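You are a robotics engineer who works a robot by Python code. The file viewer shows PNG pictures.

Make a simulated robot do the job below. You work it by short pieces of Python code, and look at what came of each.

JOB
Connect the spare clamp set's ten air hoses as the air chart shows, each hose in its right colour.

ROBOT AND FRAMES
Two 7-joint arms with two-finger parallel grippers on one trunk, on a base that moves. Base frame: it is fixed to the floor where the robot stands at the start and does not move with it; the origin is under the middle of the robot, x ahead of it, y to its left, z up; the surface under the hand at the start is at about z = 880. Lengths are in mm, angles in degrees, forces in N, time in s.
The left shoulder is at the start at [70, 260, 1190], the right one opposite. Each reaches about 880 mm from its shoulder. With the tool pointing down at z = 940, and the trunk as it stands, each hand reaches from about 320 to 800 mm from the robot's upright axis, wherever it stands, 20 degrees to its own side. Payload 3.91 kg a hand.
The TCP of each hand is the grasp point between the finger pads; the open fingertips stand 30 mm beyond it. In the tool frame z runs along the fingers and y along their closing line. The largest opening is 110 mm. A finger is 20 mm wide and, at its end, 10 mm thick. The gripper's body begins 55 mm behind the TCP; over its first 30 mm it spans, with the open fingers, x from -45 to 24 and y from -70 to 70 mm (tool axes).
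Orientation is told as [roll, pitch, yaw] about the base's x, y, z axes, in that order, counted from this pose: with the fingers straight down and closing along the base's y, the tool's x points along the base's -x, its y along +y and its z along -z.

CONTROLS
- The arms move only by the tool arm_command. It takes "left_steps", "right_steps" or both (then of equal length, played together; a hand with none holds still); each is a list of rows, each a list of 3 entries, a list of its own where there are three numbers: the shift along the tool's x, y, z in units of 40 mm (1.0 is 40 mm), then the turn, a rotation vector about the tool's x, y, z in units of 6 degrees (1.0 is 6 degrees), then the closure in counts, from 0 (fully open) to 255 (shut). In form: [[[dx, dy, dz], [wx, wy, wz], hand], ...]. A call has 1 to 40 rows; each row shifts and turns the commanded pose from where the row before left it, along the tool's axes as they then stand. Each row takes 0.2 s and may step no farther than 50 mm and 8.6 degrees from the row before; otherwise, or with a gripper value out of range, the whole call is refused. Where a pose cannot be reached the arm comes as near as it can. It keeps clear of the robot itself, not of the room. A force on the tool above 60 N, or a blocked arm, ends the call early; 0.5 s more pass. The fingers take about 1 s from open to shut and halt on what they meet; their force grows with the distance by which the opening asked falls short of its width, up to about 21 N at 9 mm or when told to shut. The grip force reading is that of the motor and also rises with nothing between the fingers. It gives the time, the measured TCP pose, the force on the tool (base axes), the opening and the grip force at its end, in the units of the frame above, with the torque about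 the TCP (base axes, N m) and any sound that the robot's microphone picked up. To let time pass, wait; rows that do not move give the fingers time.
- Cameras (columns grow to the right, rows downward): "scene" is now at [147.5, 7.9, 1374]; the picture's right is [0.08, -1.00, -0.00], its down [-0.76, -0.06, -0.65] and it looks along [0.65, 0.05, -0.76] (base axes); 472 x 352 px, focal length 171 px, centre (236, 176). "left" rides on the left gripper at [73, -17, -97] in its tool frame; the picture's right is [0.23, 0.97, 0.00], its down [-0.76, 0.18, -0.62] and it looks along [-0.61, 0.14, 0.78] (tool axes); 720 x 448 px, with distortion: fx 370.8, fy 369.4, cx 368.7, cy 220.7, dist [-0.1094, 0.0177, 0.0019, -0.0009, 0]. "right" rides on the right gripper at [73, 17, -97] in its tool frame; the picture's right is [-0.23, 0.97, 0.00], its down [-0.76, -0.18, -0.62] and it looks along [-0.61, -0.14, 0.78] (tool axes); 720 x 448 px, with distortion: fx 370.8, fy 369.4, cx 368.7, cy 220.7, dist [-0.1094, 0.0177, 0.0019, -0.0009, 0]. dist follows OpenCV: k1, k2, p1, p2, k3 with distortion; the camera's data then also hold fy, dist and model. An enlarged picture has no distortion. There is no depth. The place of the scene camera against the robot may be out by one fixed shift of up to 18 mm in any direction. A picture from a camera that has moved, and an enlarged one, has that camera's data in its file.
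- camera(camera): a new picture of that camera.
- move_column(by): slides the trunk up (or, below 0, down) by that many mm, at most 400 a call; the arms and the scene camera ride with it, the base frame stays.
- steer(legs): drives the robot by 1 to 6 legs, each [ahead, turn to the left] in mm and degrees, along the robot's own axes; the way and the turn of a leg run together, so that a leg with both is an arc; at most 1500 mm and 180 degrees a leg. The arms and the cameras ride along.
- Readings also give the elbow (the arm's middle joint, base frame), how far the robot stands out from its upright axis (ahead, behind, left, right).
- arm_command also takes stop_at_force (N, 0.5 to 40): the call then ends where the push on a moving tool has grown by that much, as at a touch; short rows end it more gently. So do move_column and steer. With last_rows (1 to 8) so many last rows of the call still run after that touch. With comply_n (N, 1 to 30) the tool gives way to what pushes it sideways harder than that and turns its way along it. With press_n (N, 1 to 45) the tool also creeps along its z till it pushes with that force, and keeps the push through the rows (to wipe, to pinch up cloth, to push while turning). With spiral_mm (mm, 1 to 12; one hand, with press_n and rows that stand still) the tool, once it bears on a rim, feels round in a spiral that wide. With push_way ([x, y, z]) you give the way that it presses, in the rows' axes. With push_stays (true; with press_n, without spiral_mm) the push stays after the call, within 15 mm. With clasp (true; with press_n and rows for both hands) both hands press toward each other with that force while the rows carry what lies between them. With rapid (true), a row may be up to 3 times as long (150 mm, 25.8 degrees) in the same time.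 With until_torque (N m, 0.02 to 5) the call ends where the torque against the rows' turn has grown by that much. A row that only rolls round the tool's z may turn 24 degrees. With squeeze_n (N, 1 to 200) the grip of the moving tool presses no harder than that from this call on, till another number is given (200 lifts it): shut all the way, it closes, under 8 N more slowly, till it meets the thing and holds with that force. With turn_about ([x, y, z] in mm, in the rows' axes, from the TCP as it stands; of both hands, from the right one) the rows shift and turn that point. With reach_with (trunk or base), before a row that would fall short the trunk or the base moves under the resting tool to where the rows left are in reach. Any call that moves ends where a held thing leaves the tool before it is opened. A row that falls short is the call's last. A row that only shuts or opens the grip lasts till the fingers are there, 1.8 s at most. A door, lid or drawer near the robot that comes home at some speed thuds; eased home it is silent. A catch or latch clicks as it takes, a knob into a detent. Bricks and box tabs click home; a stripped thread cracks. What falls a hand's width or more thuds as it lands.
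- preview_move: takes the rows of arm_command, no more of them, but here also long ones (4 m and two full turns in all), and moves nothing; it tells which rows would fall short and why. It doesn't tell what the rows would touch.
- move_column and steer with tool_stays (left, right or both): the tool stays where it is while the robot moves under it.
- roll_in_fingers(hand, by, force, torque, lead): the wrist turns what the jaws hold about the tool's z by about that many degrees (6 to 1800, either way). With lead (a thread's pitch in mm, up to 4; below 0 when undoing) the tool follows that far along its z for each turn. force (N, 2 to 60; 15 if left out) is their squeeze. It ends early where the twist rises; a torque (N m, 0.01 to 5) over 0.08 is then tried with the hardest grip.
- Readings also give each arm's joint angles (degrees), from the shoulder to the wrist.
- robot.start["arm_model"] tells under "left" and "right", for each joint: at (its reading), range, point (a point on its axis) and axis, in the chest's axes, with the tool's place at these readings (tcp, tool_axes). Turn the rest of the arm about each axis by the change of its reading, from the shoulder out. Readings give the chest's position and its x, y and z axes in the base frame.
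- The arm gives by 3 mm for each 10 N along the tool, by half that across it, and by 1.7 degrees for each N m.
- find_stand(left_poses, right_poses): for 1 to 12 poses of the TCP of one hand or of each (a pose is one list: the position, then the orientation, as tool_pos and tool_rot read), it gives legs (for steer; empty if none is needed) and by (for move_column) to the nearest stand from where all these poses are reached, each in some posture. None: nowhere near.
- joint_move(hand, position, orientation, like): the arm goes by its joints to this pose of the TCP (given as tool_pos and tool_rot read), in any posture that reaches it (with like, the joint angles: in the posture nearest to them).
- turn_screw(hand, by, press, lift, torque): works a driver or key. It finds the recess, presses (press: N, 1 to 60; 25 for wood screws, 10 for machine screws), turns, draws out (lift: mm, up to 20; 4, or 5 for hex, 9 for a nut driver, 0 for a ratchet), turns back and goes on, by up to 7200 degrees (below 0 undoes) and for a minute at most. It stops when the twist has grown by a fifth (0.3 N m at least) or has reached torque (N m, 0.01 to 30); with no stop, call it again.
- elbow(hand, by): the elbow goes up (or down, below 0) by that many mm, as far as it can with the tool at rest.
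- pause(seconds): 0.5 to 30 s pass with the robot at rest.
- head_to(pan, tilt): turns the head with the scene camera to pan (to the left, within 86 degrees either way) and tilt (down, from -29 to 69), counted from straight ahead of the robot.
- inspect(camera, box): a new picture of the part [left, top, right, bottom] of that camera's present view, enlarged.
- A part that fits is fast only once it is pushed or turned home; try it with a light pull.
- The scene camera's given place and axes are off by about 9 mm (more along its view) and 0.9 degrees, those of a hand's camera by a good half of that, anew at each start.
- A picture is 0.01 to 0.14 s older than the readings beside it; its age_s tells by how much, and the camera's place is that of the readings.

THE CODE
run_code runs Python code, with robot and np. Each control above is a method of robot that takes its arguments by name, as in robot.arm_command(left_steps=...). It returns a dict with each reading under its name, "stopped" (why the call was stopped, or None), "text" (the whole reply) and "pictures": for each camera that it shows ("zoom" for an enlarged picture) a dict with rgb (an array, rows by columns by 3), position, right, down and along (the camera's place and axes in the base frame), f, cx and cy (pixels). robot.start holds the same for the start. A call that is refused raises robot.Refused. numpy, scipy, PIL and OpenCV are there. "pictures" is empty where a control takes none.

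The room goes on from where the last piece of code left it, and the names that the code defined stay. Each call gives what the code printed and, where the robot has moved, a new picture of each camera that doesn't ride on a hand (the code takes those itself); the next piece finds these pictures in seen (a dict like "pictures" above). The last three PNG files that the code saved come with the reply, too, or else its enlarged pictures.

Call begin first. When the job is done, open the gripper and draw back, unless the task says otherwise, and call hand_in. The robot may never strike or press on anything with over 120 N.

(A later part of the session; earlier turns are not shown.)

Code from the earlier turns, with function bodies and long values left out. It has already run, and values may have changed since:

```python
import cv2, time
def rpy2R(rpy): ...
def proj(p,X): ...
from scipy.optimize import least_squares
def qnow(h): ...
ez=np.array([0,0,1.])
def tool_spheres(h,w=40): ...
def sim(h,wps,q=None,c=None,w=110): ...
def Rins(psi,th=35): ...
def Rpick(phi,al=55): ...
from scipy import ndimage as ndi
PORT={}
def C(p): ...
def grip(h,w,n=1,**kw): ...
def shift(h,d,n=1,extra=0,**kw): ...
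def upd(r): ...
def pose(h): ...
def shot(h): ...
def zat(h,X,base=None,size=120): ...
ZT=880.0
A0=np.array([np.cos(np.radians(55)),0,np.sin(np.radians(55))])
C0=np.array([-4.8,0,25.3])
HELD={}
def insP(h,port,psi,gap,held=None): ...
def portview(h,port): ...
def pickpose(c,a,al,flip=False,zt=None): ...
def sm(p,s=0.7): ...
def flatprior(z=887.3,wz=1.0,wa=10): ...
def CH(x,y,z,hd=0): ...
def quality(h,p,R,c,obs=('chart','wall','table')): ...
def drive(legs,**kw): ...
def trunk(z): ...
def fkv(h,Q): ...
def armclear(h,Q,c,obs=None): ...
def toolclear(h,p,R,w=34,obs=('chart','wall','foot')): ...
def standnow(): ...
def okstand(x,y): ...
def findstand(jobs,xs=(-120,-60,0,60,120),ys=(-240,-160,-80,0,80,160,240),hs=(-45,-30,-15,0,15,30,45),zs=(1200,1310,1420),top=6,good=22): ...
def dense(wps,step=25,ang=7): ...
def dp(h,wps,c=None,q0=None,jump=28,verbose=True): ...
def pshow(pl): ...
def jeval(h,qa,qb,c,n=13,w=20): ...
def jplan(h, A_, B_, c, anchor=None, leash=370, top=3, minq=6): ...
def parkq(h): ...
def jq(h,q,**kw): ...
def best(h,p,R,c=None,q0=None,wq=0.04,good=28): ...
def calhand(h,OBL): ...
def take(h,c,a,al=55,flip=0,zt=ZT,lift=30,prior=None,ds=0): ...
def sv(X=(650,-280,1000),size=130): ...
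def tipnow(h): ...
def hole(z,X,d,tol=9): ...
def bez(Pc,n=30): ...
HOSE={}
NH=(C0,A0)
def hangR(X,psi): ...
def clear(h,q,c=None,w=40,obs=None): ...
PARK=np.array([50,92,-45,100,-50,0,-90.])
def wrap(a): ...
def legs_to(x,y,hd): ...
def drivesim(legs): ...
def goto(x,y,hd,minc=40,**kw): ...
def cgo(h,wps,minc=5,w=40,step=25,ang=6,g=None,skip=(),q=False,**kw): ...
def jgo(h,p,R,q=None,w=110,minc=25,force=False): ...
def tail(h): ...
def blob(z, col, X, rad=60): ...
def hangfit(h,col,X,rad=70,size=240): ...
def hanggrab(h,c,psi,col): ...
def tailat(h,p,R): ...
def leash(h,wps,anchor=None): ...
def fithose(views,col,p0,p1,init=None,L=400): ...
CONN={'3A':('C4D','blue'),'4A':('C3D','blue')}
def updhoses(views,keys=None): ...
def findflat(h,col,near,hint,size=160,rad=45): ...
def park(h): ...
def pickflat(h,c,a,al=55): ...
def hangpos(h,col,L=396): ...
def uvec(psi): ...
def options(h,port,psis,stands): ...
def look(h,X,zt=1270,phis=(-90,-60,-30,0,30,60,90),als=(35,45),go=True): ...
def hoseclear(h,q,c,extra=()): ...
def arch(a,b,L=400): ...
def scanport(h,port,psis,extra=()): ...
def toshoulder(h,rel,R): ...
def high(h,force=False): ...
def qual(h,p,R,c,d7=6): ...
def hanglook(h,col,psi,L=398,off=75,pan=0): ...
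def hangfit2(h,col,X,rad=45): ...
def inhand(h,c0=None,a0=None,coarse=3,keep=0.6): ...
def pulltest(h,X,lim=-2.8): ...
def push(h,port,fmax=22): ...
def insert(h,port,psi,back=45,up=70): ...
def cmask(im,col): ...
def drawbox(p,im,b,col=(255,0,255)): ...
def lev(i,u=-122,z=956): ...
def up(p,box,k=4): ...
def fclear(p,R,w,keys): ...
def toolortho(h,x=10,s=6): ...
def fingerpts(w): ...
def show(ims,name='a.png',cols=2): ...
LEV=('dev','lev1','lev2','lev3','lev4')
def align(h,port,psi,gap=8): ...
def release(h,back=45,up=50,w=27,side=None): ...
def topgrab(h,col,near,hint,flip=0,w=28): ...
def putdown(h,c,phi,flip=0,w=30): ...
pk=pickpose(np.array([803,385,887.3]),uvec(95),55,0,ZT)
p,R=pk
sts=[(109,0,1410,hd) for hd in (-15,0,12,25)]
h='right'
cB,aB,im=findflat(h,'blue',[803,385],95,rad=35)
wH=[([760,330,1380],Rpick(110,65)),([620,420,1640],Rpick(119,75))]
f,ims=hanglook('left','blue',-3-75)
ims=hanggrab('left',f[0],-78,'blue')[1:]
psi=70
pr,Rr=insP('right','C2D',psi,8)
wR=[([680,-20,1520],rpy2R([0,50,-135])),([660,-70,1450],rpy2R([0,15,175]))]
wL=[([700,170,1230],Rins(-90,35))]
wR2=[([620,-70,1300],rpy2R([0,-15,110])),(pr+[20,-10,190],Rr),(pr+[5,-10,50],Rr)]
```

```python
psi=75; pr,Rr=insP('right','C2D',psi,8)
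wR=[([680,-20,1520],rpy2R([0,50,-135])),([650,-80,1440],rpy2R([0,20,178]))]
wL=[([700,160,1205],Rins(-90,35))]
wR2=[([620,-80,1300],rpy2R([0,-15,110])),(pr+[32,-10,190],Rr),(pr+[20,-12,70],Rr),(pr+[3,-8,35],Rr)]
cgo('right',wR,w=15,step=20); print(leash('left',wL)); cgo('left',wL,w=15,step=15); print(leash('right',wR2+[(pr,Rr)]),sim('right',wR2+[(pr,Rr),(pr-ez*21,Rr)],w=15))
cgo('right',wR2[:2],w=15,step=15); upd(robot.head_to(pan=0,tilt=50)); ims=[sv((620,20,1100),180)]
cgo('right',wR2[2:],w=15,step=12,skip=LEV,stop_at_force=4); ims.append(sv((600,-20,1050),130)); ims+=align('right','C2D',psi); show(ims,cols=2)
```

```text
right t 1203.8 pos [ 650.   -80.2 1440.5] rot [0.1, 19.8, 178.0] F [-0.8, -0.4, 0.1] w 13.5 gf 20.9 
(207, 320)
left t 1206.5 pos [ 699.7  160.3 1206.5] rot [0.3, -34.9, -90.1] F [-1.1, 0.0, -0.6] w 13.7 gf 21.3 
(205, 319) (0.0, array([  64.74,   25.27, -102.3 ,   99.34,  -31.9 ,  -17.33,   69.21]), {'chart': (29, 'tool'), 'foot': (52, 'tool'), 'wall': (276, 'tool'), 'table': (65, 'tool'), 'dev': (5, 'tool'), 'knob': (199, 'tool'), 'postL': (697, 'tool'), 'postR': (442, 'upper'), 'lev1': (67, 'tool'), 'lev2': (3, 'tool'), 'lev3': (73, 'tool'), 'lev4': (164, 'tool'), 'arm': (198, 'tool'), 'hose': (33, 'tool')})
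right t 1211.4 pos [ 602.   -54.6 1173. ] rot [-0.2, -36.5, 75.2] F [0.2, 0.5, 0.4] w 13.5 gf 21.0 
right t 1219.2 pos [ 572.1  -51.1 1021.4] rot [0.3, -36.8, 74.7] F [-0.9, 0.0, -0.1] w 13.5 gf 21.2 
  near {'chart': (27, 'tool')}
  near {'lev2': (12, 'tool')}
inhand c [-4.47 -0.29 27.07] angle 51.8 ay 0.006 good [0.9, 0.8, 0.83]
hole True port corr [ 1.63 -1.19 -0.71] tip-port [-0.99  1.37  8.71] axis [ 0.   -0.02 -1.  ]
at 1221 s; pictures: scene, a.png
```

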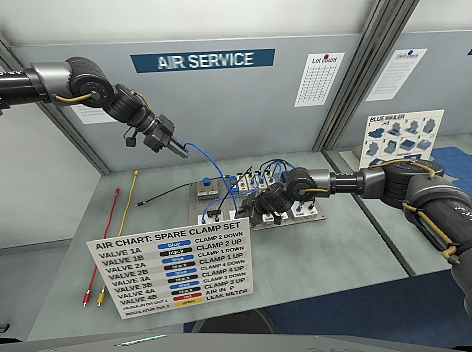

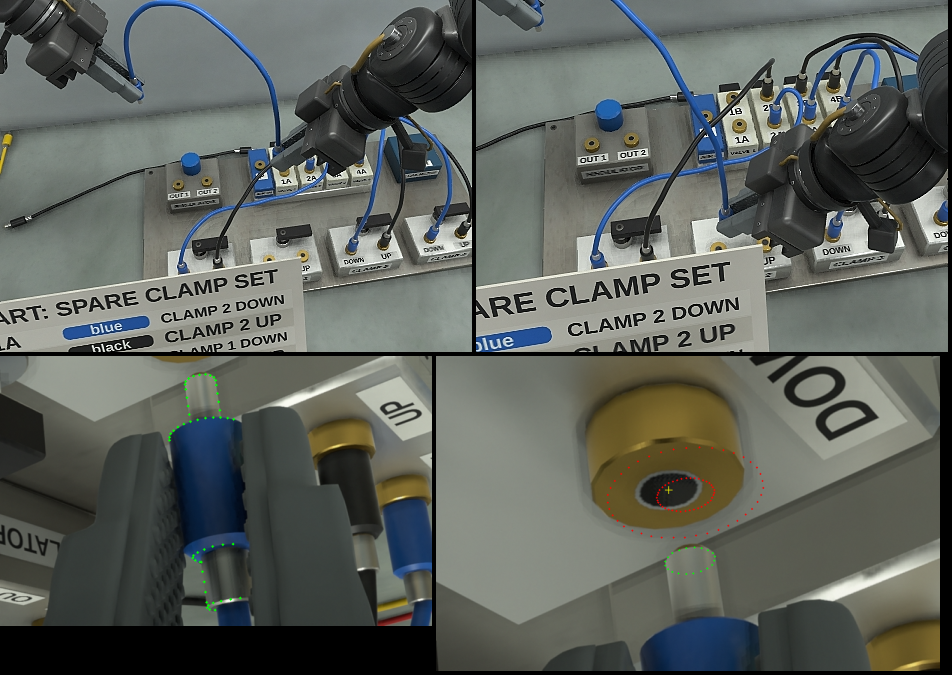

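```python
ok=push('right','C2D'); print(ok)
z,im2,tip=portview('right','C2D'); ims=[sm(z,.6)]
if ok:
    release('right',back=40,up=0,w=22)
    p,R=pose('right'); cgo('right',[(p+[20,-5,50],R),(p+[35,-15,230],R)],w=22,skip=LEV,step=15,stop_at_force=4)
    jq('right',PARK,w=22); ims.append(sv((650,50,1050),170))
sts=[(109,0,1412,hd) for hd in (-3,-15,-25,-35)]
options('left','1A',(-125,-115,-105,-95),sts); options('left','1B',(-125,-115,-105,-95),sts)
show(ims,cols=3)
```

```text
entered [ 0.5  0.9 -5.2] [0.1, 1.7, 2.7] False
   ['heard: snap']
snap True [  0.7   0.2 -13.1] [0.2, -0.6, 17.9]
pull [-0.3, 1.6, -4.0] depth -13.0
pressed [-1.1, 1.9, 9.4] -12.8
True
right t 1245.2 pos [566.3 -67.5 994.2] rot [-0.3, -36.5, 75.3] F [-0.3, 0.2, 0.0] w 22.5 gf 0.1 
right t 1255.0 pos [ 601.4  -83.1 1225.8] rot [-0.3, -36.5, 75.3] F [-0.5, 0.3, 0.5] w 22.5 gf 0.0 
right t 1259.2 pos [ 587.8 -642.6 1253.6] rot [3.5, 44.5, -172.4] F [-0.5, -0.2, 0.5] w 22.5 gf 0.0 
 q [ 60.2  91.6 -53.8  99.7 -51.5  -0.3 -90.5]
[109, 0, 1412, -3] -125:-- | -115:q4/20 h35 c91 w127 | -105:q19/26 h31 c120 w146 | -95:q25/31 h22 c125 w159
[109, 0, 1412, -15] -125:q28/29 h32 c136 w109 | -115:q36/34 h35 c140 w127 | -105:q40/36 h31 c140 w146 | -95:q42/39 h22 c129 w159
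[109, 0, 1412, -25] -125:q36/30 h32 c155 w109 | -115:q39/34 h35 c154 w127 | -105:q41/39 h31 c142 w146 | -95:q47/40 h22 c143 w159
[109, 0, 1412, -35] -125:q36/35 h32 c161 w109 | -115:q43/33 h35 c162 w127 | -105:q43/36 h31 c164 w146 | -95:q45/40 h22 c151 w159
[109, 0, 1412, -3] -125:-- | -115:-- | -105:-- | -95:q11/24 h43 c98 w113
[109, 0, 1412, -15] -125:-- | -115:q19/32 h36 c127 w81 | -105:q35/35 h40 c136 w100 | -95:q40/38 h43 c132 w113
[109, 0, 1412, -25] -125:q30/31 h32 c143 w64 | -115:q36/34 h36 c152 w81 | -105:q39/38 h39 c144 w100 | -95:q44/42 h43 c142 w113
[109, 0, 1412, -35] -125:q35/31 h32 c163 w64 | -115:q40/33 h36 c162 w81 | -105:q46/35 h39 c162 w100 | -95:q44/40 h43 c163 w113
at 1259 s; pictures: scene, a.png
```

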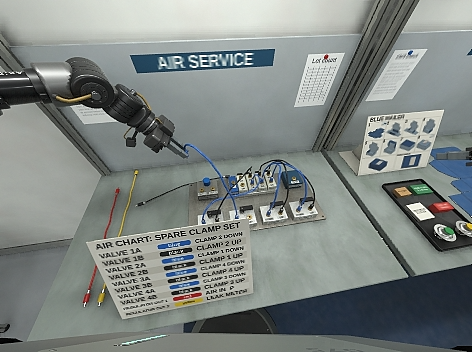

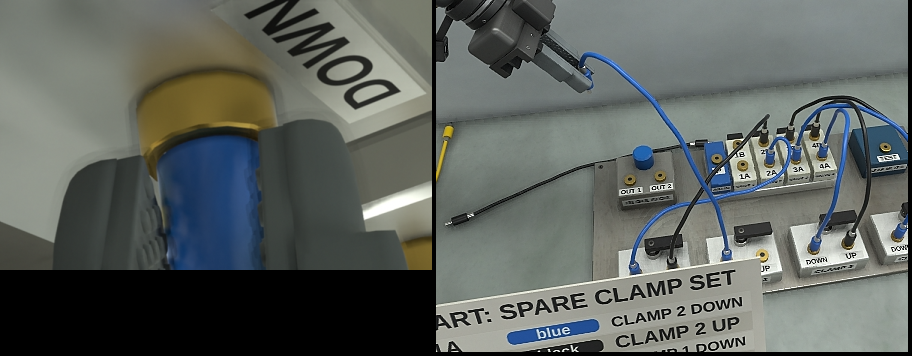

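```python
h='left'; psi=-115; pl_,Rl=insP(h,'1A',psi,8); u=uvec(psi)
cgo(h,[([750,50,1180],Rins(-100,35))],w=15,step=15); drive([[0,-22]],tool_stays='left'); print(qnow(h),standnow())
upd(robot.head_to(pan=22,tilt=52))
w2=[(pl_-u*45+[0,0,110],Rl),(pl_-u*20+[0,0,40],Rl)]; print(leash(h,w2,PORT['C2D']+ez*34),sim(h,w2+[(pl_,Rl)],w=15)[2]['hose'])
cgo(h,w2,w=15,step=12,stop_at_force=4); ims=[sv((690,-20,1030),130)]; ims+=align(h,'1A',psi); show(ims,cols=3)
```

```text
left t 1261.6 pos [ 749.8   50.1 1180.5] rot [-0.2, -35.1, -99.4] F [1.3, -0.4, 0.6] w 13.8 gf 20.9 
base [109.4, -3.7, -24.8] 
[ 104.2   56.8 -114.3   97.9  -45.3   24.    63.8] [ 109.5     0.6  1406.2   -24.99]
(189, 280) (35, 'tool')
left t 1273.8 pos [ 754.4  -26.7 1045.2] rot [0.2, -35.0, -114.8] F [-0.2, 0.3, -0.5] w 13.8 gf 21.2 
inhand c [-1.43 -0.2  25.89] angle 55.4 ay -0.006 good [0.87, 0.77, 0.84]
hole True port corr [ 1.53 -0.53 -0.01] tip-port [-1.08  0.95  7.27] axis [-0.  0. -1.]
at 1276 s; pictures: scene, a.png
```

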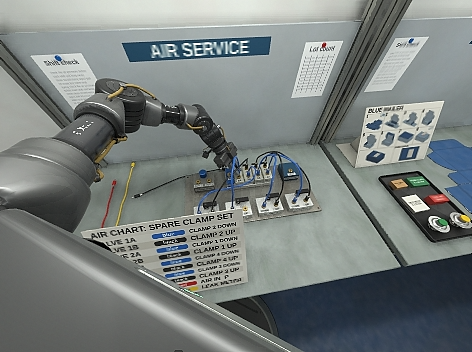

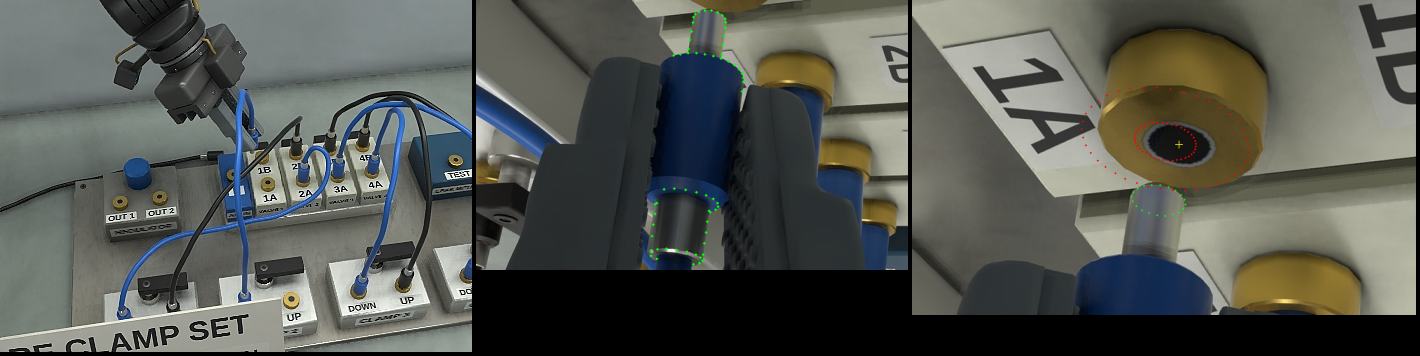

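```python
ok=push(h,'1A'); print(ok); assert ok
release(h,back=45,up=80)
cgo('left',[([780,40,1250],Rins(-115,25))],w=30)
PT=look('left',[700,30],zt=1270); zs=zat('scene',np.array([680,-30,1020.]),shot('scene'),size=130)
CONN['1A']=('C2D','blue'); ims=updhoses([PT,zs],['1A','2B']); print(np.round(HOSE['1A'][::3]).tolist())
show([ims[0],ims[1]],'b.png')
pk=pickpose(np.array([690,415,887.3]),uvec(112),55,0,ZT); p,R=pk
for hd in (45,55,65,75):
    c=CH(109,0,1410,hd); Q,s=qual('right',p,R,c)
    if len(Q): q=Q[s.argmax()]; print(hd,s.max().round(),qual('right',p+ez*180,R,c)[1].max(initial=-1).round(),np.round(q),round(hoseclear('right',q,c)),clear('right',q,c)['chart'])
```

```text
entered [ 0.4 -1.4 -6.4] [0.4, -0.5, 3.0] False
   ['heard: snap']
snap True [  0.4  -1.2 -12.6] [-1.3, 0.7, 14.9]
pull [0.4, -0.8, -3.1] depth -13.1
pressed [-2.6, -1.1, 9.9] -12.5
True
left t 1311.7 pos [ 762.3  -11.6 1113.1] rot [-0.3, -34.4, -115.1] F [-0.3, -0.2, 0.9] w 27.7 gf 0.0 
left t 1313.5 pos [ 778.7   41.7 1249.6] rot [0.5, -25.1, -115.1] F [-0.7, 0.0, 0.1] w 27.7 gf 0.1 
left t 1317.8 pos [ 699.2   10.5 1269.6] rot [-0.4, 45.1, 90.0] F [-1.2, -1.5, -0.5] w 110.4 gf 0.0 
 q [ 118.8   60.2 -121.8  115.5  -32.4   15.5  -91.9]
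1A 29 apex [ 659.  -31. 1134.]
2B 99 apex [ 678.  -58. 1091.]
[[738.0, -59.0, 986.0], [737.0, -56.0, 1024.0], [728.0, -50.0, 1065.0], [711.0, -42.0, 1101.0], [688.0, -36.0, 1125.0], [659.0, -31.0, 1134.0], [629.0, -29.0, 1126.0], [600.0, -28.0, 1100.0], [579.0, -29.0, 1058.0], [570.0, -28.0, 1006.0]]
55 41.0 55.0 [  55.   32.  -96.   47.   -8.   30. -122.] 36 (97, 'upper')
65 41.0 42.0 [  44.   47.  -78.   60.  -12.   23. -128.] 31 (107, 'upper')
75 41.0 32.0 [  38.   60.  -87.   69.    7.   21. -116.] 77 (134, 'upper')
at 1318 s; pictures: scene, b.png
```

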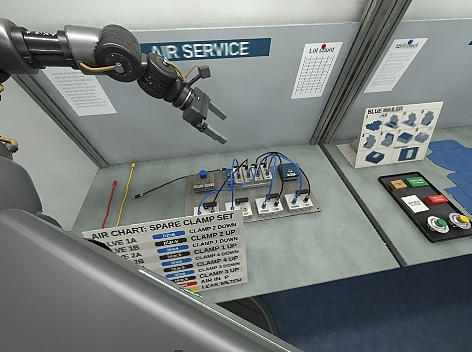

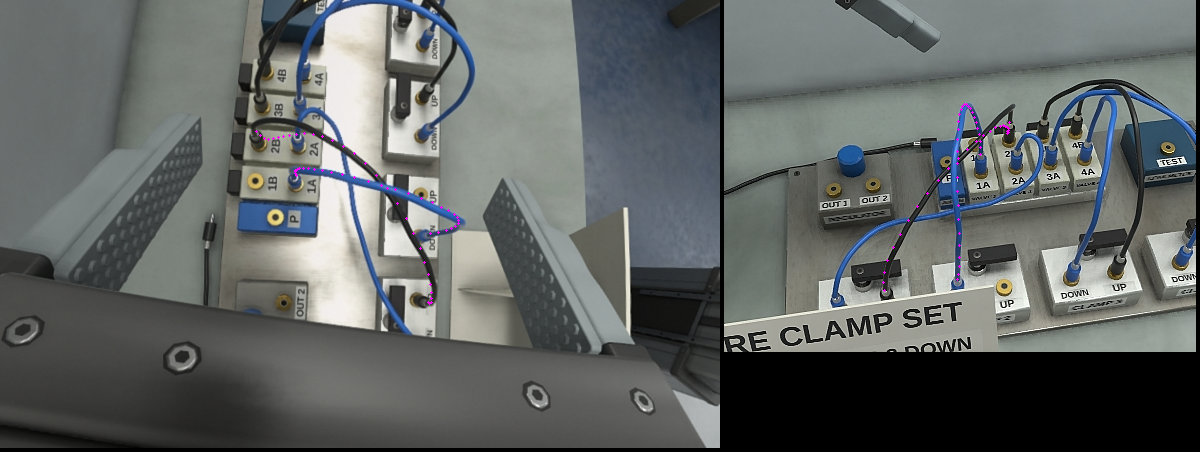

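```python
high('left'); high('right'); goto(109,0,68); park('left')
h='right'; grip(h,34); jgo(h,p+[0,0,200],R,w=34); print(sim(h,[(p+[0,0,70],R),(p,R)],w=34))
cgo(h,[(p+[0,0,90],R)])
cB,aB,im=findflat(h,'black',[690,415],112,rad=35); upd(robot.head_to(pan=-30,tilt=45)); show([im,sv((720,250,950),150)])
e,q,c=sim(h,[pickpose(cB,aB,55,0,ZT)],w=34); print(e,np.round(q),c['hose'],c['chart'])
```

```text
left t 1319.5 pos [ 708.4    7.2 1370.3] rot [-0.1, 50.4, 115.2] F [0.1, 0.5, -0.8] w 110.4 gf 0.0 
 q [118.5  62.1 -97.5 123.9 -51.5  -0.9 -61.8]
right t 1322.1 pos [ 488.8 -463.6 1368.3] rot [-0.2, 49.9, -165.2] F [0.9, -0.7, -0.2] w 22.5 gf 0.1 
 q [117.3  62.3 -96.3 124.  -52.2  -0.9 -61.9]
[[0.0, 93.0]] {}
base [109.7, -6.1, 68.4] 
[ 109.6    -0.7  1408.6    68.31]
left t 1329.6 pos [-271.7  701.8 1250.4] rot [-2.8, 44.7, -121.9] F [0.1, 0.1, 1.5] w 110.4 gf 0.0 
 q [ 78.   91.6 -72.9  99.9 -50.3  -0.5 -90.6]
right t 1332.2 pos [ 695.6  398.3 1105.3] rot [-0.2, 55.2, -68.0] F [-0.6, -0.6, 0.1] w 34.6 gf 0.0 
 q [  75.6   69.5 -103.2   94.6  -11.7   11.8 -107.3]
(0.0, array([  51.27,   50.84, -104.56,   62.67,   10.94,   22.36, -110.33]), {'chart': (133, 'upper'), 'foot': (155, 'tool'), 'wall': (136, 'tool'), 'table': (9, 'tool'), 'dev': (62, 'wrist'), 'knob': (60, 'wrist'), 'postL': (275, 'tool'), 'postR': (503, 'upper'), 'lev1': (156, 'wrist'), 'lev2': (225, 'fore'), 'lev3': (305, 'upper'), 'lev4': (395, 'upper'), 'arm': (390, 'upper'), 'hose': (77, 'upper')})
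right t 1333.9 pos [696.2 398.2 995.4] rot [-0.2, 55.2, -68.1] F [0.4, 0.3, 0.1] w 34.6 gf 0.1 
plug [688.7  416.27 886.73] 113.3 0.8
0.0 [  53.   51. -106.   62.   11.   24. -110.] (79, 'upper') (131, 'upper')
at 1335 s; pictures: scene, a.png
```

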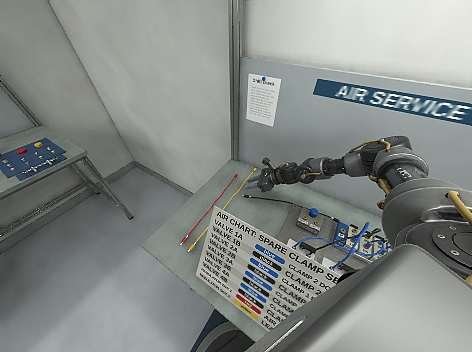

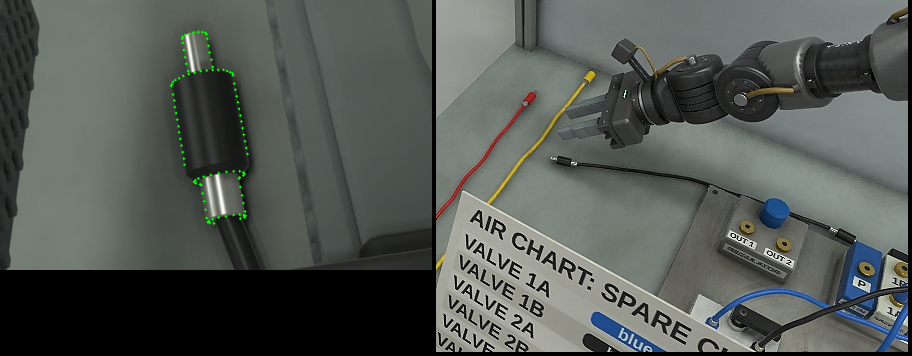

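```python
ims=pickflat(h,cB,aB)[1:]
cgo(h,[([760,400,1000],Rpick(105,55)),([780,380,1150],Rpick(105,55))],w=15,step=12); ims.append(sv((790,200,980),150))
wH=[([760,340,1380],Rpick(115,65)),([600,440,1640],Rpick(125,75))]
cgo(h,wH,w=15,step=15); cgo(h,[toshoulder(h,[620,80,230],Rpick(60,75))],w=15,step=15)
goto(109,0,-15); upd(robot.head_to(pan=0,tilt=40)); upd(robot.pause(seconds=8))
f,ims2=hanglook('left','black',-15-75); show(ims+ims2,cols=2)
```

```text
right t 1338.6 pos [696.4 399.4 931.2] rot [0.0, 54.6, -66.8] F [0.0, 0.3, -0.4] w 34.6 gf 0.2 
[689.73 416.61 887.19] 113.5 0.69
 touch False [697.  400.  905.3] plan z 905.7
right t 1342.0 pos [696.9 399.7 905.3] rot [0.0, 55.2, -66.5] F [-0.6, -0.6, 3.0] w 13.7 gf 20.5 
inhand c [-4.24 -0.15 26.21] angle 54.2 ay 0.011 good [0.85, 0.87, 0.85]
right t 1348.1 pos [ 780.2  378.9 1151.6] rot [0.0, 55.2, -74.9] F [0.3, -0.3, -0.8] w 13.7 gf 20.9 
right t 1356.2 pos [ 598.4  440.1 1638.5] rot [1.4, 74.6, -53.8] F [0.0, -0.4, -0.2] w 13.7 gf 21.1 
right t 1361.7 pos [ 263.7  605.4 1645.9] rot [-1.4, 74.9, -53.2] F [0.6, -0.1, 0.1] w 13.7 gf 21.1 
[[0.0, -83.0]] {'wall': (110, 'left', 'tool')}
base [106.5, -2.6, -15.5] 
[ 110.5     0.3  1414.5   -15.61]
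guess [ 676.87 -138.75 1229.82] seen [ 678.83 -133.43 1229.82]
left t 1380.6 pos [ 678.3   -6.7 1265.6] rot [0.1, -35.2, -90.3] F [-1.3, -0.2, 0.1] w 69.9 gf 0.1 
 q [ 106.7   40.7 -103.   107.6  -48.3   14.2   89.6]
fit [ 680.91 -133.91 1228.15] [-0.   -0.01 -1.  ] 0.86
at 1382 s; pictures: scene, a.png
```

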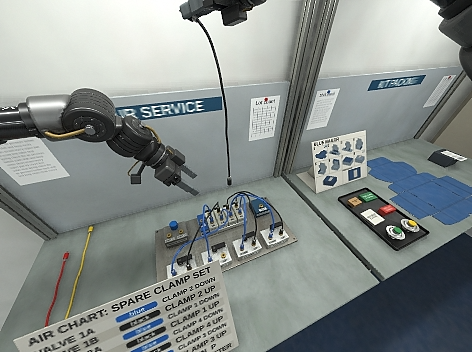

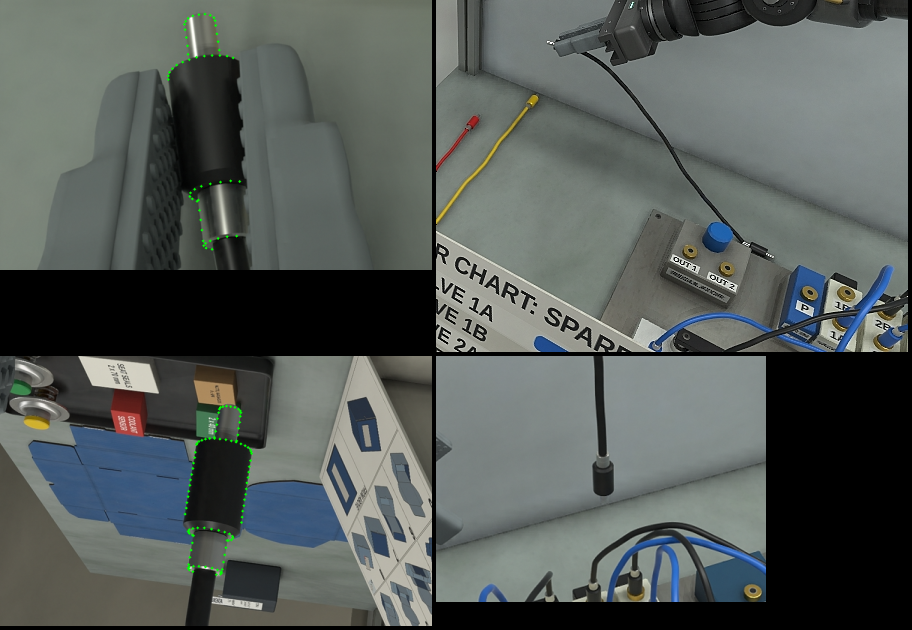

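```python
ims=hanggrab('left',f[0],-90,'black')[1:]
zs2=zat('scene',np.array([650,-130,1030.]),shot('scene'),size=110)
def fitinit(views,key,mid):
    o,col=CONN[key]; p0,p1=PORT[key]+ez*34,PORT[o]+ez*34
    dts=[(C(v),ndi.distance_transform_edt(~cmask(np.asarray(v['rgb']),col)).astype('float32')) for v in views]
    def res(x):
        X=bez([p0]+list(x.reshape(-1,3))+[p1]); r=[]
        for pc,dt in dts:
            uv=proj(pc,X); d=ndi.map_coordinates(dt,[uv[:,1],uv[:,0]],order=1,mode='nearest'); r.append(d*np.linalg.norm(X-pc['position'],axis=1)/pc['f'])
        sg=np.linalg.norm(np.diff(X,axis=0),axis=1); r.append([(sg.sum()-400)*0.3]); r.append((sg-sg.mean())*0.3); return np.concatenate(r)
    s=least_squares(res,np.array(mid,float).ravel(),loss='cauchy',f_scale=4,max_nfev=60,x_scale=10); return bez([p0]+list(s.x.reshape(-1,3))+[p1]),s.cost
X,cs=fitinit([PT,zs,zs2],'4A',[[760,-195,1110],[660,-215,1230],[550,-175,1090]]); HOSE['4A']=X; print(cs,np.round(X[::3]).tolist())
vi=[]
for v in (PT,zs2):
    im=np.asarray(v['rgb']).copy()
    for k in ('4A','1A','4B'):
        for u_,w_ in proj(C(v),HOSE[k]): cv2.circle(im,(int(u_),int(w_)),1,(255,0,255),-1)
    vi.append(im)
show(ims+vi,cols=3)
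def toolhose(h,p,R,w=20):
    ts=tool_spheres(h,w); X=p+ts[:,:3]@R.T
    return {k:round((np.linalg.norm(X[:,None]-Y[None],axis=-1)-ts[:,3:4]-3).min()) for k,Y in HOSE.items() if k in('4A','1A','4B','2B')},round(toolclear(h,p,R,w,('chart',)))
for psi in (30,38,46):
    pr,Rr=insP('right','C2U',psi,-13); print(psi,[toolhose('right',pr+ez*dz,Rr) for dz in (0,60,120)])
```

```text
fit [ 680.44 -133.35 1227.51] [-0.    0.02 -1.  ] 0.83
 fit [ 680.49 -133.8  1226.87] [-0.   -0.02 -1.  ] 0.86
left t 1387.0 pos [ 680.  -118.5 1246.5] rot [0.0, -35.2, -89.7] F [0.5, 0.6, 0.3] w 13.4 gf 21.0 
inhand c [-1.39 -0.19 25.48] angle 54.9 ay -0.005 good [0.87, 0.8, 0.79]
16.450768190760478 [[754.0, -195.0, 986.0], [754.0, -196.0, 1031.0], [740.0, -195.0, 1072.0], [717.0, -192.0, 1106.0], [688.0, -188.0, 1126.0], [657.0, -182.0, 1132.0], [627.0, -175.0, 1122.0], [603.0, -169.0, 1096.0], [588.0, -163.0, 1056.0], [585.0, -159.0, 1006.0]]
30 [({'4A': 0, '4B': 50, '2B': 88, '1A': 34}, 41), ({'4A': 15, '4B': 61, '2B': 91, '1A': 30}, 14), ({'4A': 48, '4B': 84, '2B': 75, '1A': 34}, 3)]
38 [({'4A': -5, '4B': 41, '2B': 96, '1A': 37}, 46), ({'4A': 9, '4B': 51, '2B': 95, '1A': 33}, 21), ({'4A': 39, '4B': 74, '2B': 78, '1A': 37}, 11)]
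46 [({'4A': -12, '4B': 33, '2B': 104, '1A': 40}, 52), ({'4A': 0, '4B': 43, '2B': 98, '1A': 36}, 26), ({'4A': 30, '4B': 66, '2B': 81, '1A': 39}, 21)]
at 1387 s; pictures: scene, a.png
```

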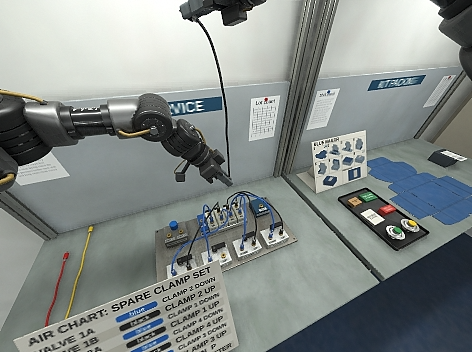

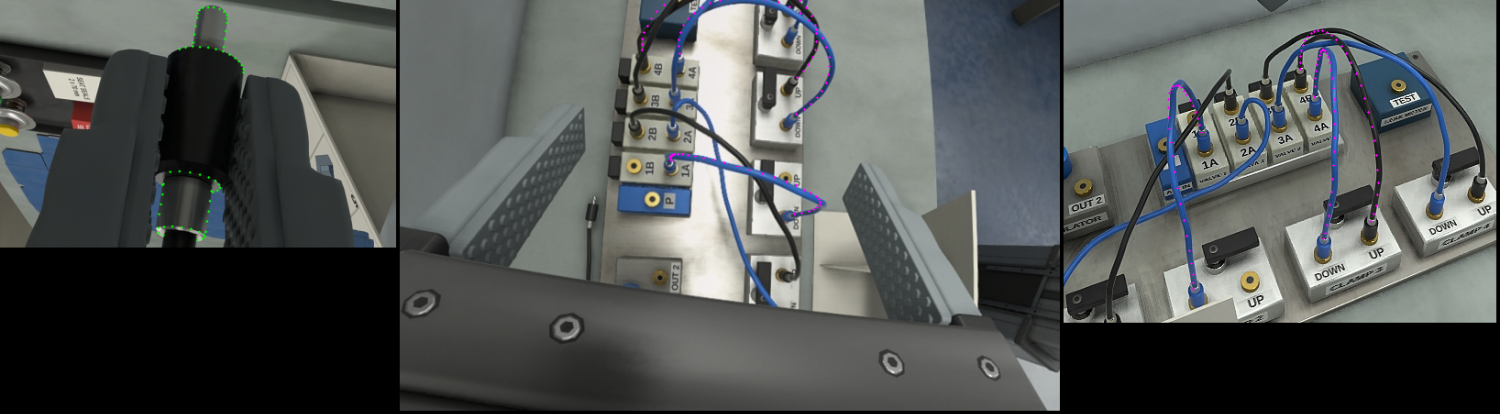

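```python
psi=36; wR2=[]; prevo=np.array([0,0,psi])
for dz in (25,50,75,100,130,160,200):
    bst=None
    for dx in range(-20,41,5):
        for dy in range(-40,21,5):
            for ps in (30,36,42,48,54,60):
                o=np.array([dx,dy,ps])
                if np.abs(o-prevo).max()>13: continue
                pr,Rr=insP('right','C2U',ps,dz); hs_,ch=toolhose('right',pr+[dx,dy,0],Rr); sc=min(min(hs_.values())+12,ch,38)-0.05*np.linalg.norm(o-[0,0,psi])
                if bst is None or sc>bst[0]: bst=(sc,o,pr+[dx,dy,0],Rr,hs_,ch)
    prevo=bst[1]; wR2.insert(0,(bst[2],bst[3])); print(dz,bst[1],bst[4],bst[5])
pr,Rr=insP('right','C2U',psi,8)
wR=[([665,-140,1520],rpy2R([0,50,-150])),([630,-190,1440],rpy2R([0,20,160]))]
wL=[([710,60,1230],Rins(-95,35))]; wR1=[([600,-150,1300],rpy2R([0,-15,90]))]
print(leash('right',wR),sim('right',wR,w=15)[:2],sim('right',wR,w=15)[2]['arm'],sim('left',wL,w=15)[:2]); print(sim('right',wR+wR1+wR2+[(pr,Rr)],w=15))
```

```text
25 [ 5 10 30] {'4A': 13, '4B': 61, '2B': 78, '1A': 20} 25
50 [15  5 30] {'4A': 10, '4B': 56, '2B': 77, '1A': 24} 23
75 [ 5 -5 42] {'4A': 11, '4B': 49, '2B': 87, '1A': 38} 22
100 [ 10 -15  42] {'4A': 21, '4B': 52, '2B': 84, '1A': 48} 34
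130 [  5 -10  48] {'4A': 40, '4B': 70, '2B': 82, '1A': 51} 39
160 [ 0 -5 36] {'4A': 61, '4B': 106, '2B': 89, '1A': 55} 40
200 [ 0  0 36] {'4A': 84, '4B': 126, '2B': 108, '1A': 73} 72
(195, 385) (0.0, array([ 132.39,    3.14, -102.15,   84.61,  -82.98,   23.07,   -5.62])) (95, 'tool') (0.0, array([ 103.82,   47.3 , -105.84,  101.  ,  -49.23,   21.63,   72.38]))
(0.0, array([  64.  ,   14.84, -100.44,  102.35,  -38.2 ,  -42.91,  101.13]), {'chart': (21, 'tool'), 'foot': (76, 'tool'), 'wall': (245, 'tool'), 'table': (86, 'tool'), 'dev': (26, 'tool'), 'knob': (225, 'tool'), 'postL': (737, 'tool'), 'postR': (430, 'tool'), 'lev1': (97, 'tool'), 'lev2': (21, 'tool'), 'lev3': (74, 'tool'), 'lev4': (164, 'tool'), 'arm': (9, 'tool'), 'hose': (-1, 'tool')})
at 1387 s; pictures: none, as the robot has not moved
```

```python
cgo('right',wR,w=15,step=20); print(leash('left',wL)); cgo('left',wL,w=15,step=15); print(leash('right',wR1+wR2+[(pr,Rr)]),sim('right',wR1+wR2+[(pr,Rr)],w=15)[2]['arm'])
cgo('right',wR1+wR2[:1],w=15,step=15); upd(robot.head_to(pan=0,tilt=52)); ims=[sv((620,-60,1120),180)]
cgo('right',wR2[1:],w=15,step=10,ang=4,skip=LEV,stop_at_force=4); ims.append(sv((570,-100,1050),130)); ims+=align('right','C2U',psi); show(ims,cols=2)
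```

```text
right t 1391.3 pos [ 628.8 -189.7 1440.2] rot [0.1, 19.8, 160.4] F [0.3, 0.7, -0.9] w 13.7 gf 21.0 
(196, 315)
left t 1394.5 pos [ 711.8   60.8 1232. ] rot [-0.1, -34.9, -94.9] F [0.1, -0.2, -1.2] w 13.4 gf 21.0 
(185, 314) (174, 'tool')
right t 1399.7 pos [ 566.1  -88.1 1176.8] rot [0.0, -35.3, 36.1] F [-0.3, -0.4, -0.1] w 13.7 gf 21.0 
right t 1408.7 pos [ 571.2  -76.6 1001.2] rot [0.1, -35.6, 29.8] F [0.0, 0.2, -0.2] w 13.7 gf 21.0 
  near {'chart': (25, 'wrist'), 'lev2': (29, 'tool'), 'hose': (13, 'tool')}
  near {'lev2': (21, 'tool'), 'hose': (-2, 'tool')}
inhand c [-4.69 -0.32 27.38] angle 54.3 ay 0.008 good [0.92, 0.91, 0.91]
hole True port corr [-0.02 -0.53 -0.41] tip-port [-0.05 -0.04  8.59] axis [-0.  0. -1.]
at 1410 s; pictures: scene, a.png
```

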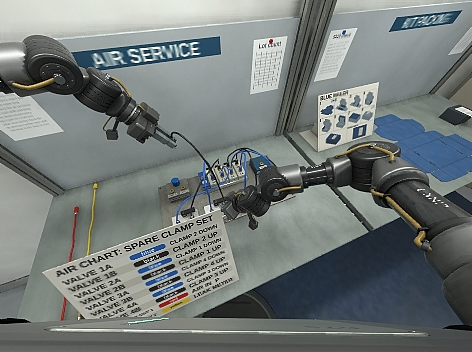

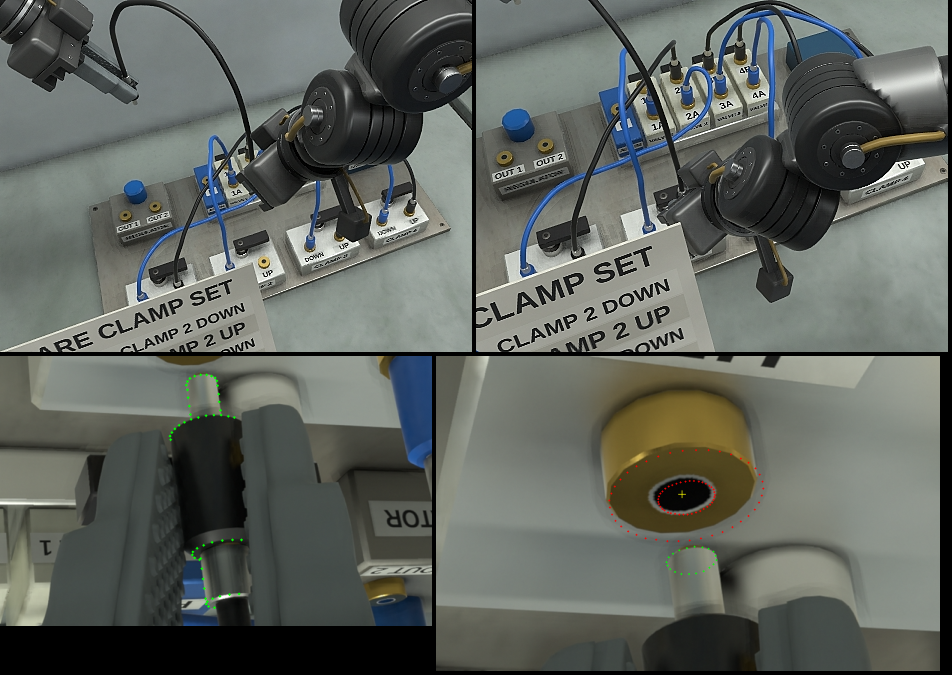

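```python
ok=push('right','C2U'); print(ok); assert ok
z,im2,tip=portview('right','C2U'); ims=[sm(z,.6)]
grip('right',25,n=2); wb=[]; prevo=np.array([0,0,psi])
for dz in (5,25,50,75,100,130,160,200,240):
    bst=None
    for dx in range(-30,31,3):
        for dy in range(-60,21,4):
            for ps in (30,36,42,48,54):
                o=np.array([dx,dy,ps]); lat=dx*-np.sin(np.radians(ps))+dy*np.cos(np.radians(ps)); beh=-(dx*np.cos(np.radians(ps))+dy*np.sin(np.radians(ps)))
                if np.abs(o-prevo).max()>13 or beh<(5 if dz<30 else 10) or (dz<30 and (abs(lat)>2.5 or ps!=psi)): continue
                pr_,Rr_=insP('right','C2U',ps,dz); hs_,ch=toolhose('right',pr_+[dx,dy,0],Rr_); sc=min(min(hs_.values())+22,ch,38)-0.05*np.linalg.norm(o-[0,0,psi])
                if bst is None or sc>bst[0]: bst=(sc,o,pr_+[dx,dy,0],Rr_,hs_,ch)
    prevo=bst[1]; wb.append((bst[2],bst[3])); print(dz,bst[1],bst[4],bst[5])
print(sim('right',wb,w=25)); show(ims)
```

```text
entered [ 1.6 -0.8 -2.2] [0.8, 1.8, 0.3] True
STOPPED stopped in row 3 (right hand): it sank and bears again, or is held from two sides; the commanded pose is now the measured one
spiral [ 1.8 -0.2 -8. ] [-0.1, -0.2, 1.0] stopped in row 3 (right hand): it sank and bears again, or is held from two sides; the commanded pose is now the measured one
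   ['heard: snap']
snap True [  1.8  -0.  -12.9] [-2.0, -2.2, 18.3]
pull [-0.5, -0.2, -5.7] depth -14.6
pressed [-1.7, -0.7, 9.3] -12.6
True
5 [-9 -4 36] {'4A': 2, '4B': 48, '2B': 103, '1A': 41} 31
25 [-6 -4 36] {'4A': 4, '4B': 50, '2B': 101, '1A': 39} 26
50 [-18 -16  48] {'4A': 8, '4B': 43, '2B': 118, '1A': 57} 30
75 [-21 -28  54] {'4A': 17, '4B': 43, '2B': 121, '1A': 72} 40
100 [ -9 -24  54] {'4A': 25, '4B': 49, '2B': 103, '1A': 66} 40
130 [ -3 -12  48] {'4A': 45, '4B': 74, '2B': 90, '1A': 57} 38
160 [ -6 -12  36] {'4A': 58, '4B': 104, '2B': 98, '1A': 64} 41
200 [-9 -8 36] {'4A': 83, '4B': 125, '2B': 118, '1A': 83} 69
240 [-9 -8 36] {'4A': 110, '4B': 146, '2B': 145, '1A': 110} 89
(0.0, array([100.42,  12.72, -95.62, 123.92, -62.77, -23.93, 146.66]), {'chart': (24, 'tool'), 'foot': (71, 'tool'), 'wall': (385, 'tool'), 'table': (83, 'tool'), 'dev': (23, 'tool'), 'knob': (245, 'tool'), 'postL': (782, 'tool'), 'postR': (497, 'upper'), 'lev1': (109, 'tool'), 'lev2': (27, 'tool'), 'lev3': (69, 'tool'), 'lev4': (164, 'tool'), 'arm': (178, 'tool'), 'hose': (2, 'tool')})
at 1433 s; pictures: scene, a.png
```

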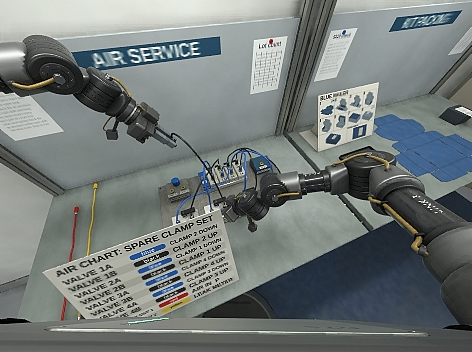

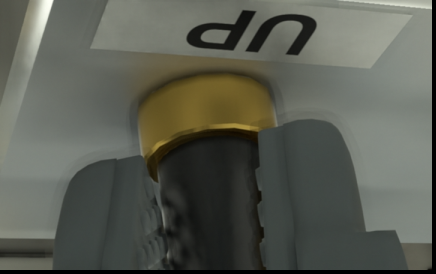

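```python
cgo('right',wb,w=25,step=10,ang=4,skip=LEV,stop_at_force=4); jq('right',PARK,w=25)
h='left'; psi=-110; pl_,Rl=insP(h,'1B',psi,8); u=uvec(psi)
cgo(h,[([770,30,1190],Rins(-100,35))],w=15,step=15); drive([[0,-12]],tool_stays='left'); print(qnow(h),standnow())
upd(robot.head_to(pan=22,tilt=52))
w2=[(pl_-u*35+[0,0,110],Rl),(pl_-u*20+[0,0,40],Rl)]; c=sim(h,w2+[(pl_,Rl)],w=15)[2]; print(leash(h,w2,PORT['C2U']+ez*34),c['hose'],c['wall'])
cgo(h,w2,w=15,step=12,stop_at_force=4); ims=[sv((690,-40,1030),130)]; ims+=align(h,'1B',psi); show(ims,cols=3)
```

```text
right t 1447.4 pos [ 556.5  -98.5 1217.2] rot [0.0, -35.7, 36.1] F [0.3, 0.0, 0.5] w 24.6 gf 0.0 
right t 1452.2 pos [ 436.5 -730.8 1245.7] rot [3.1, 44.6, 175.2] F [-0.4, 0.2, -0.9] w 24.6 gf 0.1 
 q [ 53.4  92.1 -48.9 100.3 -49.4  -0.2 -90.1]
left t 1454.0 pos [ 770.2   30.1 1189.9] rot [0.5, -35.1, -100.3] F [-0.7, 0.6, -0.2] w 13.4 gf 20.8 
base [107.0, -3.9, -27.6] 
[ 102.4   57.3 -108.7   94.   -50.5   25.1   62. ] [ 109.3    -0.4  1404.9   -27.46]
(227, 307) (26, 'tool') (74, 'wrist')
left t 1465.2 pos [ 795.6  -18.7 1042.8] rot [-0.1, -34.9, -109.8] F [-0.7, -0.5, -0.2] w 13.4 gf 21.0 
  near {'hose': (26, 'tool')}
inhand c [-1.46 -0.16 25.63] angle 54.6 ay -0.005 good [0.84, 0.75, 0.76]
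hole True port corr [ 1.64  0.02 -0.58] tip-port [-2.07 -0.23  8.87] axis [ 0.  0. -1.]
at 1468 s; pictures: scene, a.png
```

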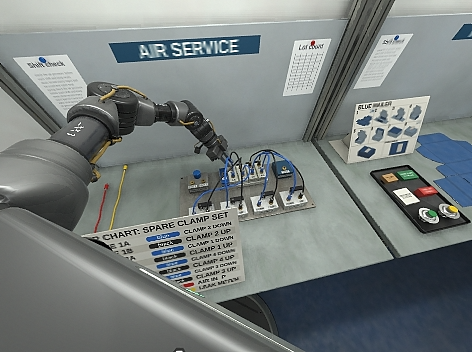

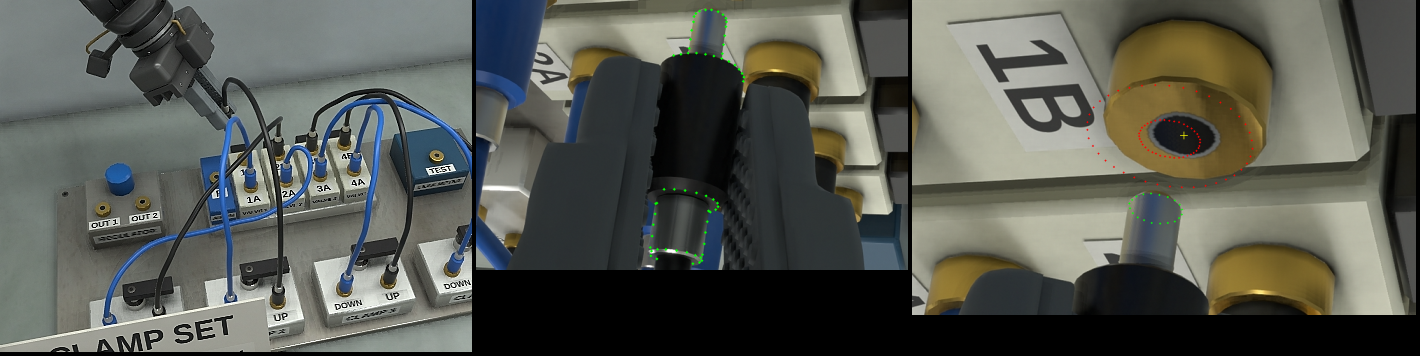

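```python
ok=push(h,'1B'); print(ok); assert ok
release(h,back=45,up=80)
cgo('left',[([790,50,1260],Rins(-115,25))],w=30)
PT=look('left',[720,60],zt=1270); zs=zat('scene',np.array([700,-30,1020.]),shot('scene'),size=130)
CONN['1B']=('C2U','black')
HOSE['1B'],cs=fitinit([PT,zs],'1B',[[795,-65,1100],[680,-80,1210],[560,-85,1090]]); print(cs,np.round(HOSE['1B'][::4]).tolist())
HOSE['1A'],cs=fitinit([PT,zs],'1A',[[745,-55,1100],[660,-20,1240],[550,-30,1090]]); print(cs)
vi=[]
for v in (PT,zs):
    im=np.asarray(v['rgb']).copy()
    for k in ('1A','1B'):
        for u_,w_ in proj(C(v),HOSE[k]): cv2.circle(im,(int(u_),int(w_)),1,(255,0,255),-1)
    vi.append(im)
show(vi)
def fk_(port,psis,h):
    print(port,[(psi,round(float(fclear(*insP(h,port,psi,-13,NH),22,['knob'])),1),round(toolclear(h,*insP(h,port,psi,-13,NH),22,('knob',)))) for psi in psis])
for port,h_,ps in (('O1','left',(-120,-105,-90,-75,-60)),('O2','left',(-120,-105,-90,-75,-60,-45)),('O2','right',(45,60,75,90,105)),('P','left',(-120,-105,-90,-75))): fk_(port,ps,h_)
scanport('right','O1',(20,45,70,90)); scanport('right','O2',(20,45,70,90,110)); scanport('right','TEST',(60,80,100,120)); scanport('right','P',(-90,-60,-30)); scanport('left','P',(-120,-105,-90)); scanport('left','O1',(-100,-80,-60)); scanport('left','O2',(-100,-80,-60))
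```

```text
entered [ 0.1 -2.2 -5.3] [-0.1, -1.2, 3.9] False
   ['heard: snap']
snap True [ -0.1  -1.6 -12.3] [0.0, 0.2, 15.1]
pull [0.3, -5.2, -3.5] depth -12.5
pressed [-1.3, -1.9, 10.8] -13.6
True
left t 1503.8 pos [ 804.6   -1.2 1112.7] rot [0.0, -35.3, -110.0] F [-0.3, 0.0, 0.1] w 27.7 gf 0.1 
left t 1505.8 pos [ 789.7   48.9 1260.5] rot [0.0, -24.9, -115.1] F [0.2, -0.9, -0.2] w 27.7 gf 0.1 
left t 1510.1 pos [ 718.8   40.6 1269.1] rot [-0.1, 45.0, 89.9] F [0.9, -0.2, -1.2] w 109.8 gf 0.0 
 q [ 112.6   69.1 -108.9  113.1  -44.    19.7  -98.4]
26.8927858904778 [[783.0, -53.0, 986.0], [773.0, -54.0, 1047.0], [738.0, -61.0, 1094.0], [694.0, -70.0, 1119.0], [650.0, -78.0, 1118.0], [614.0, -81.0, 1093.0], [591.0, -81.0, 1046.0], [582.0, -79.0, 985.0]]
55.79348427811922
O1 [(-120, 0.7, -2), (-105, 4.6, 4), (-90, 3.8, 9), (-75, 5.8, 15), (-60, 11.3, 20)]
O2 [(-120, -4.4, -9), (-105, -7.7, -11), (-90, -5.3, -7), (-75, -0.4, -3), (-60, 3.7, 2), (-45, 3.2, 7)]
O2 [(45, 17.6, 27), (60, 14.6, 23), (75, 10.3, 19), (90, 4.8, 14), (105, 3.8, 8)]
P [(-120, 59.2, 28), (-105, 60.4, 19), (-90, 64.4, 20), (-75, 61.1, 39)]
right O1 20:q35 h2 (0, -240, 1415, 45) | 45:q45 h-1 (60, -240, 1415, 45) | 70:q37 h-13 (120, -240, 1300, 60) | 90:q36 h-6 (0, 240, 1300, 15)
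right O2 20:q31 h-17 (60, 240, 1300, 0) | 45:q39 h-37 (0, 160, 1300, 0) | 70:q34 h-48 (60, 240, 1300, 60) | 90:q35 h-26 (60, 240, 1300, 0) | 110:q35 h-4 (60, 160, 1415, 15)
right TEST 60:q28 h33 (0, -240, 1300, 0) | 80:q37 h54 (0, -240, 1300, 15) | 100:q33 h74 (0, -240, 1300, 30) | 120:q28 h96 (0, -240, 1415, 60)
right P -90:q8 h39 (0, 0, 1415, 60) | -60:q16 h29 (0, 160, 1415, 60) | -30:q31 h5 (0, 240, 1415, 0)
left P -120:q35 h26 (0, -80, 1415, -45) | -105:q31 h32 (0, -240, 1415, -45) | -90:q34 h38 (0, -240, 1300, -60)
left O1 -100:q34 h117 (0, -80, 1300, -60) | -80:q34 h101 (0, -240, 1415, -30) | -60:q33 h82 (0, -240, 1300, -45)
left O2 -100:q33 h94 (0, -160, 1300, -60) | -80:q27 h77 (0, -240, 1300, -60) | -60:q32 h55 (0, -240, 1300, -45)
at 1510 s; pictures: scene, a.png
```

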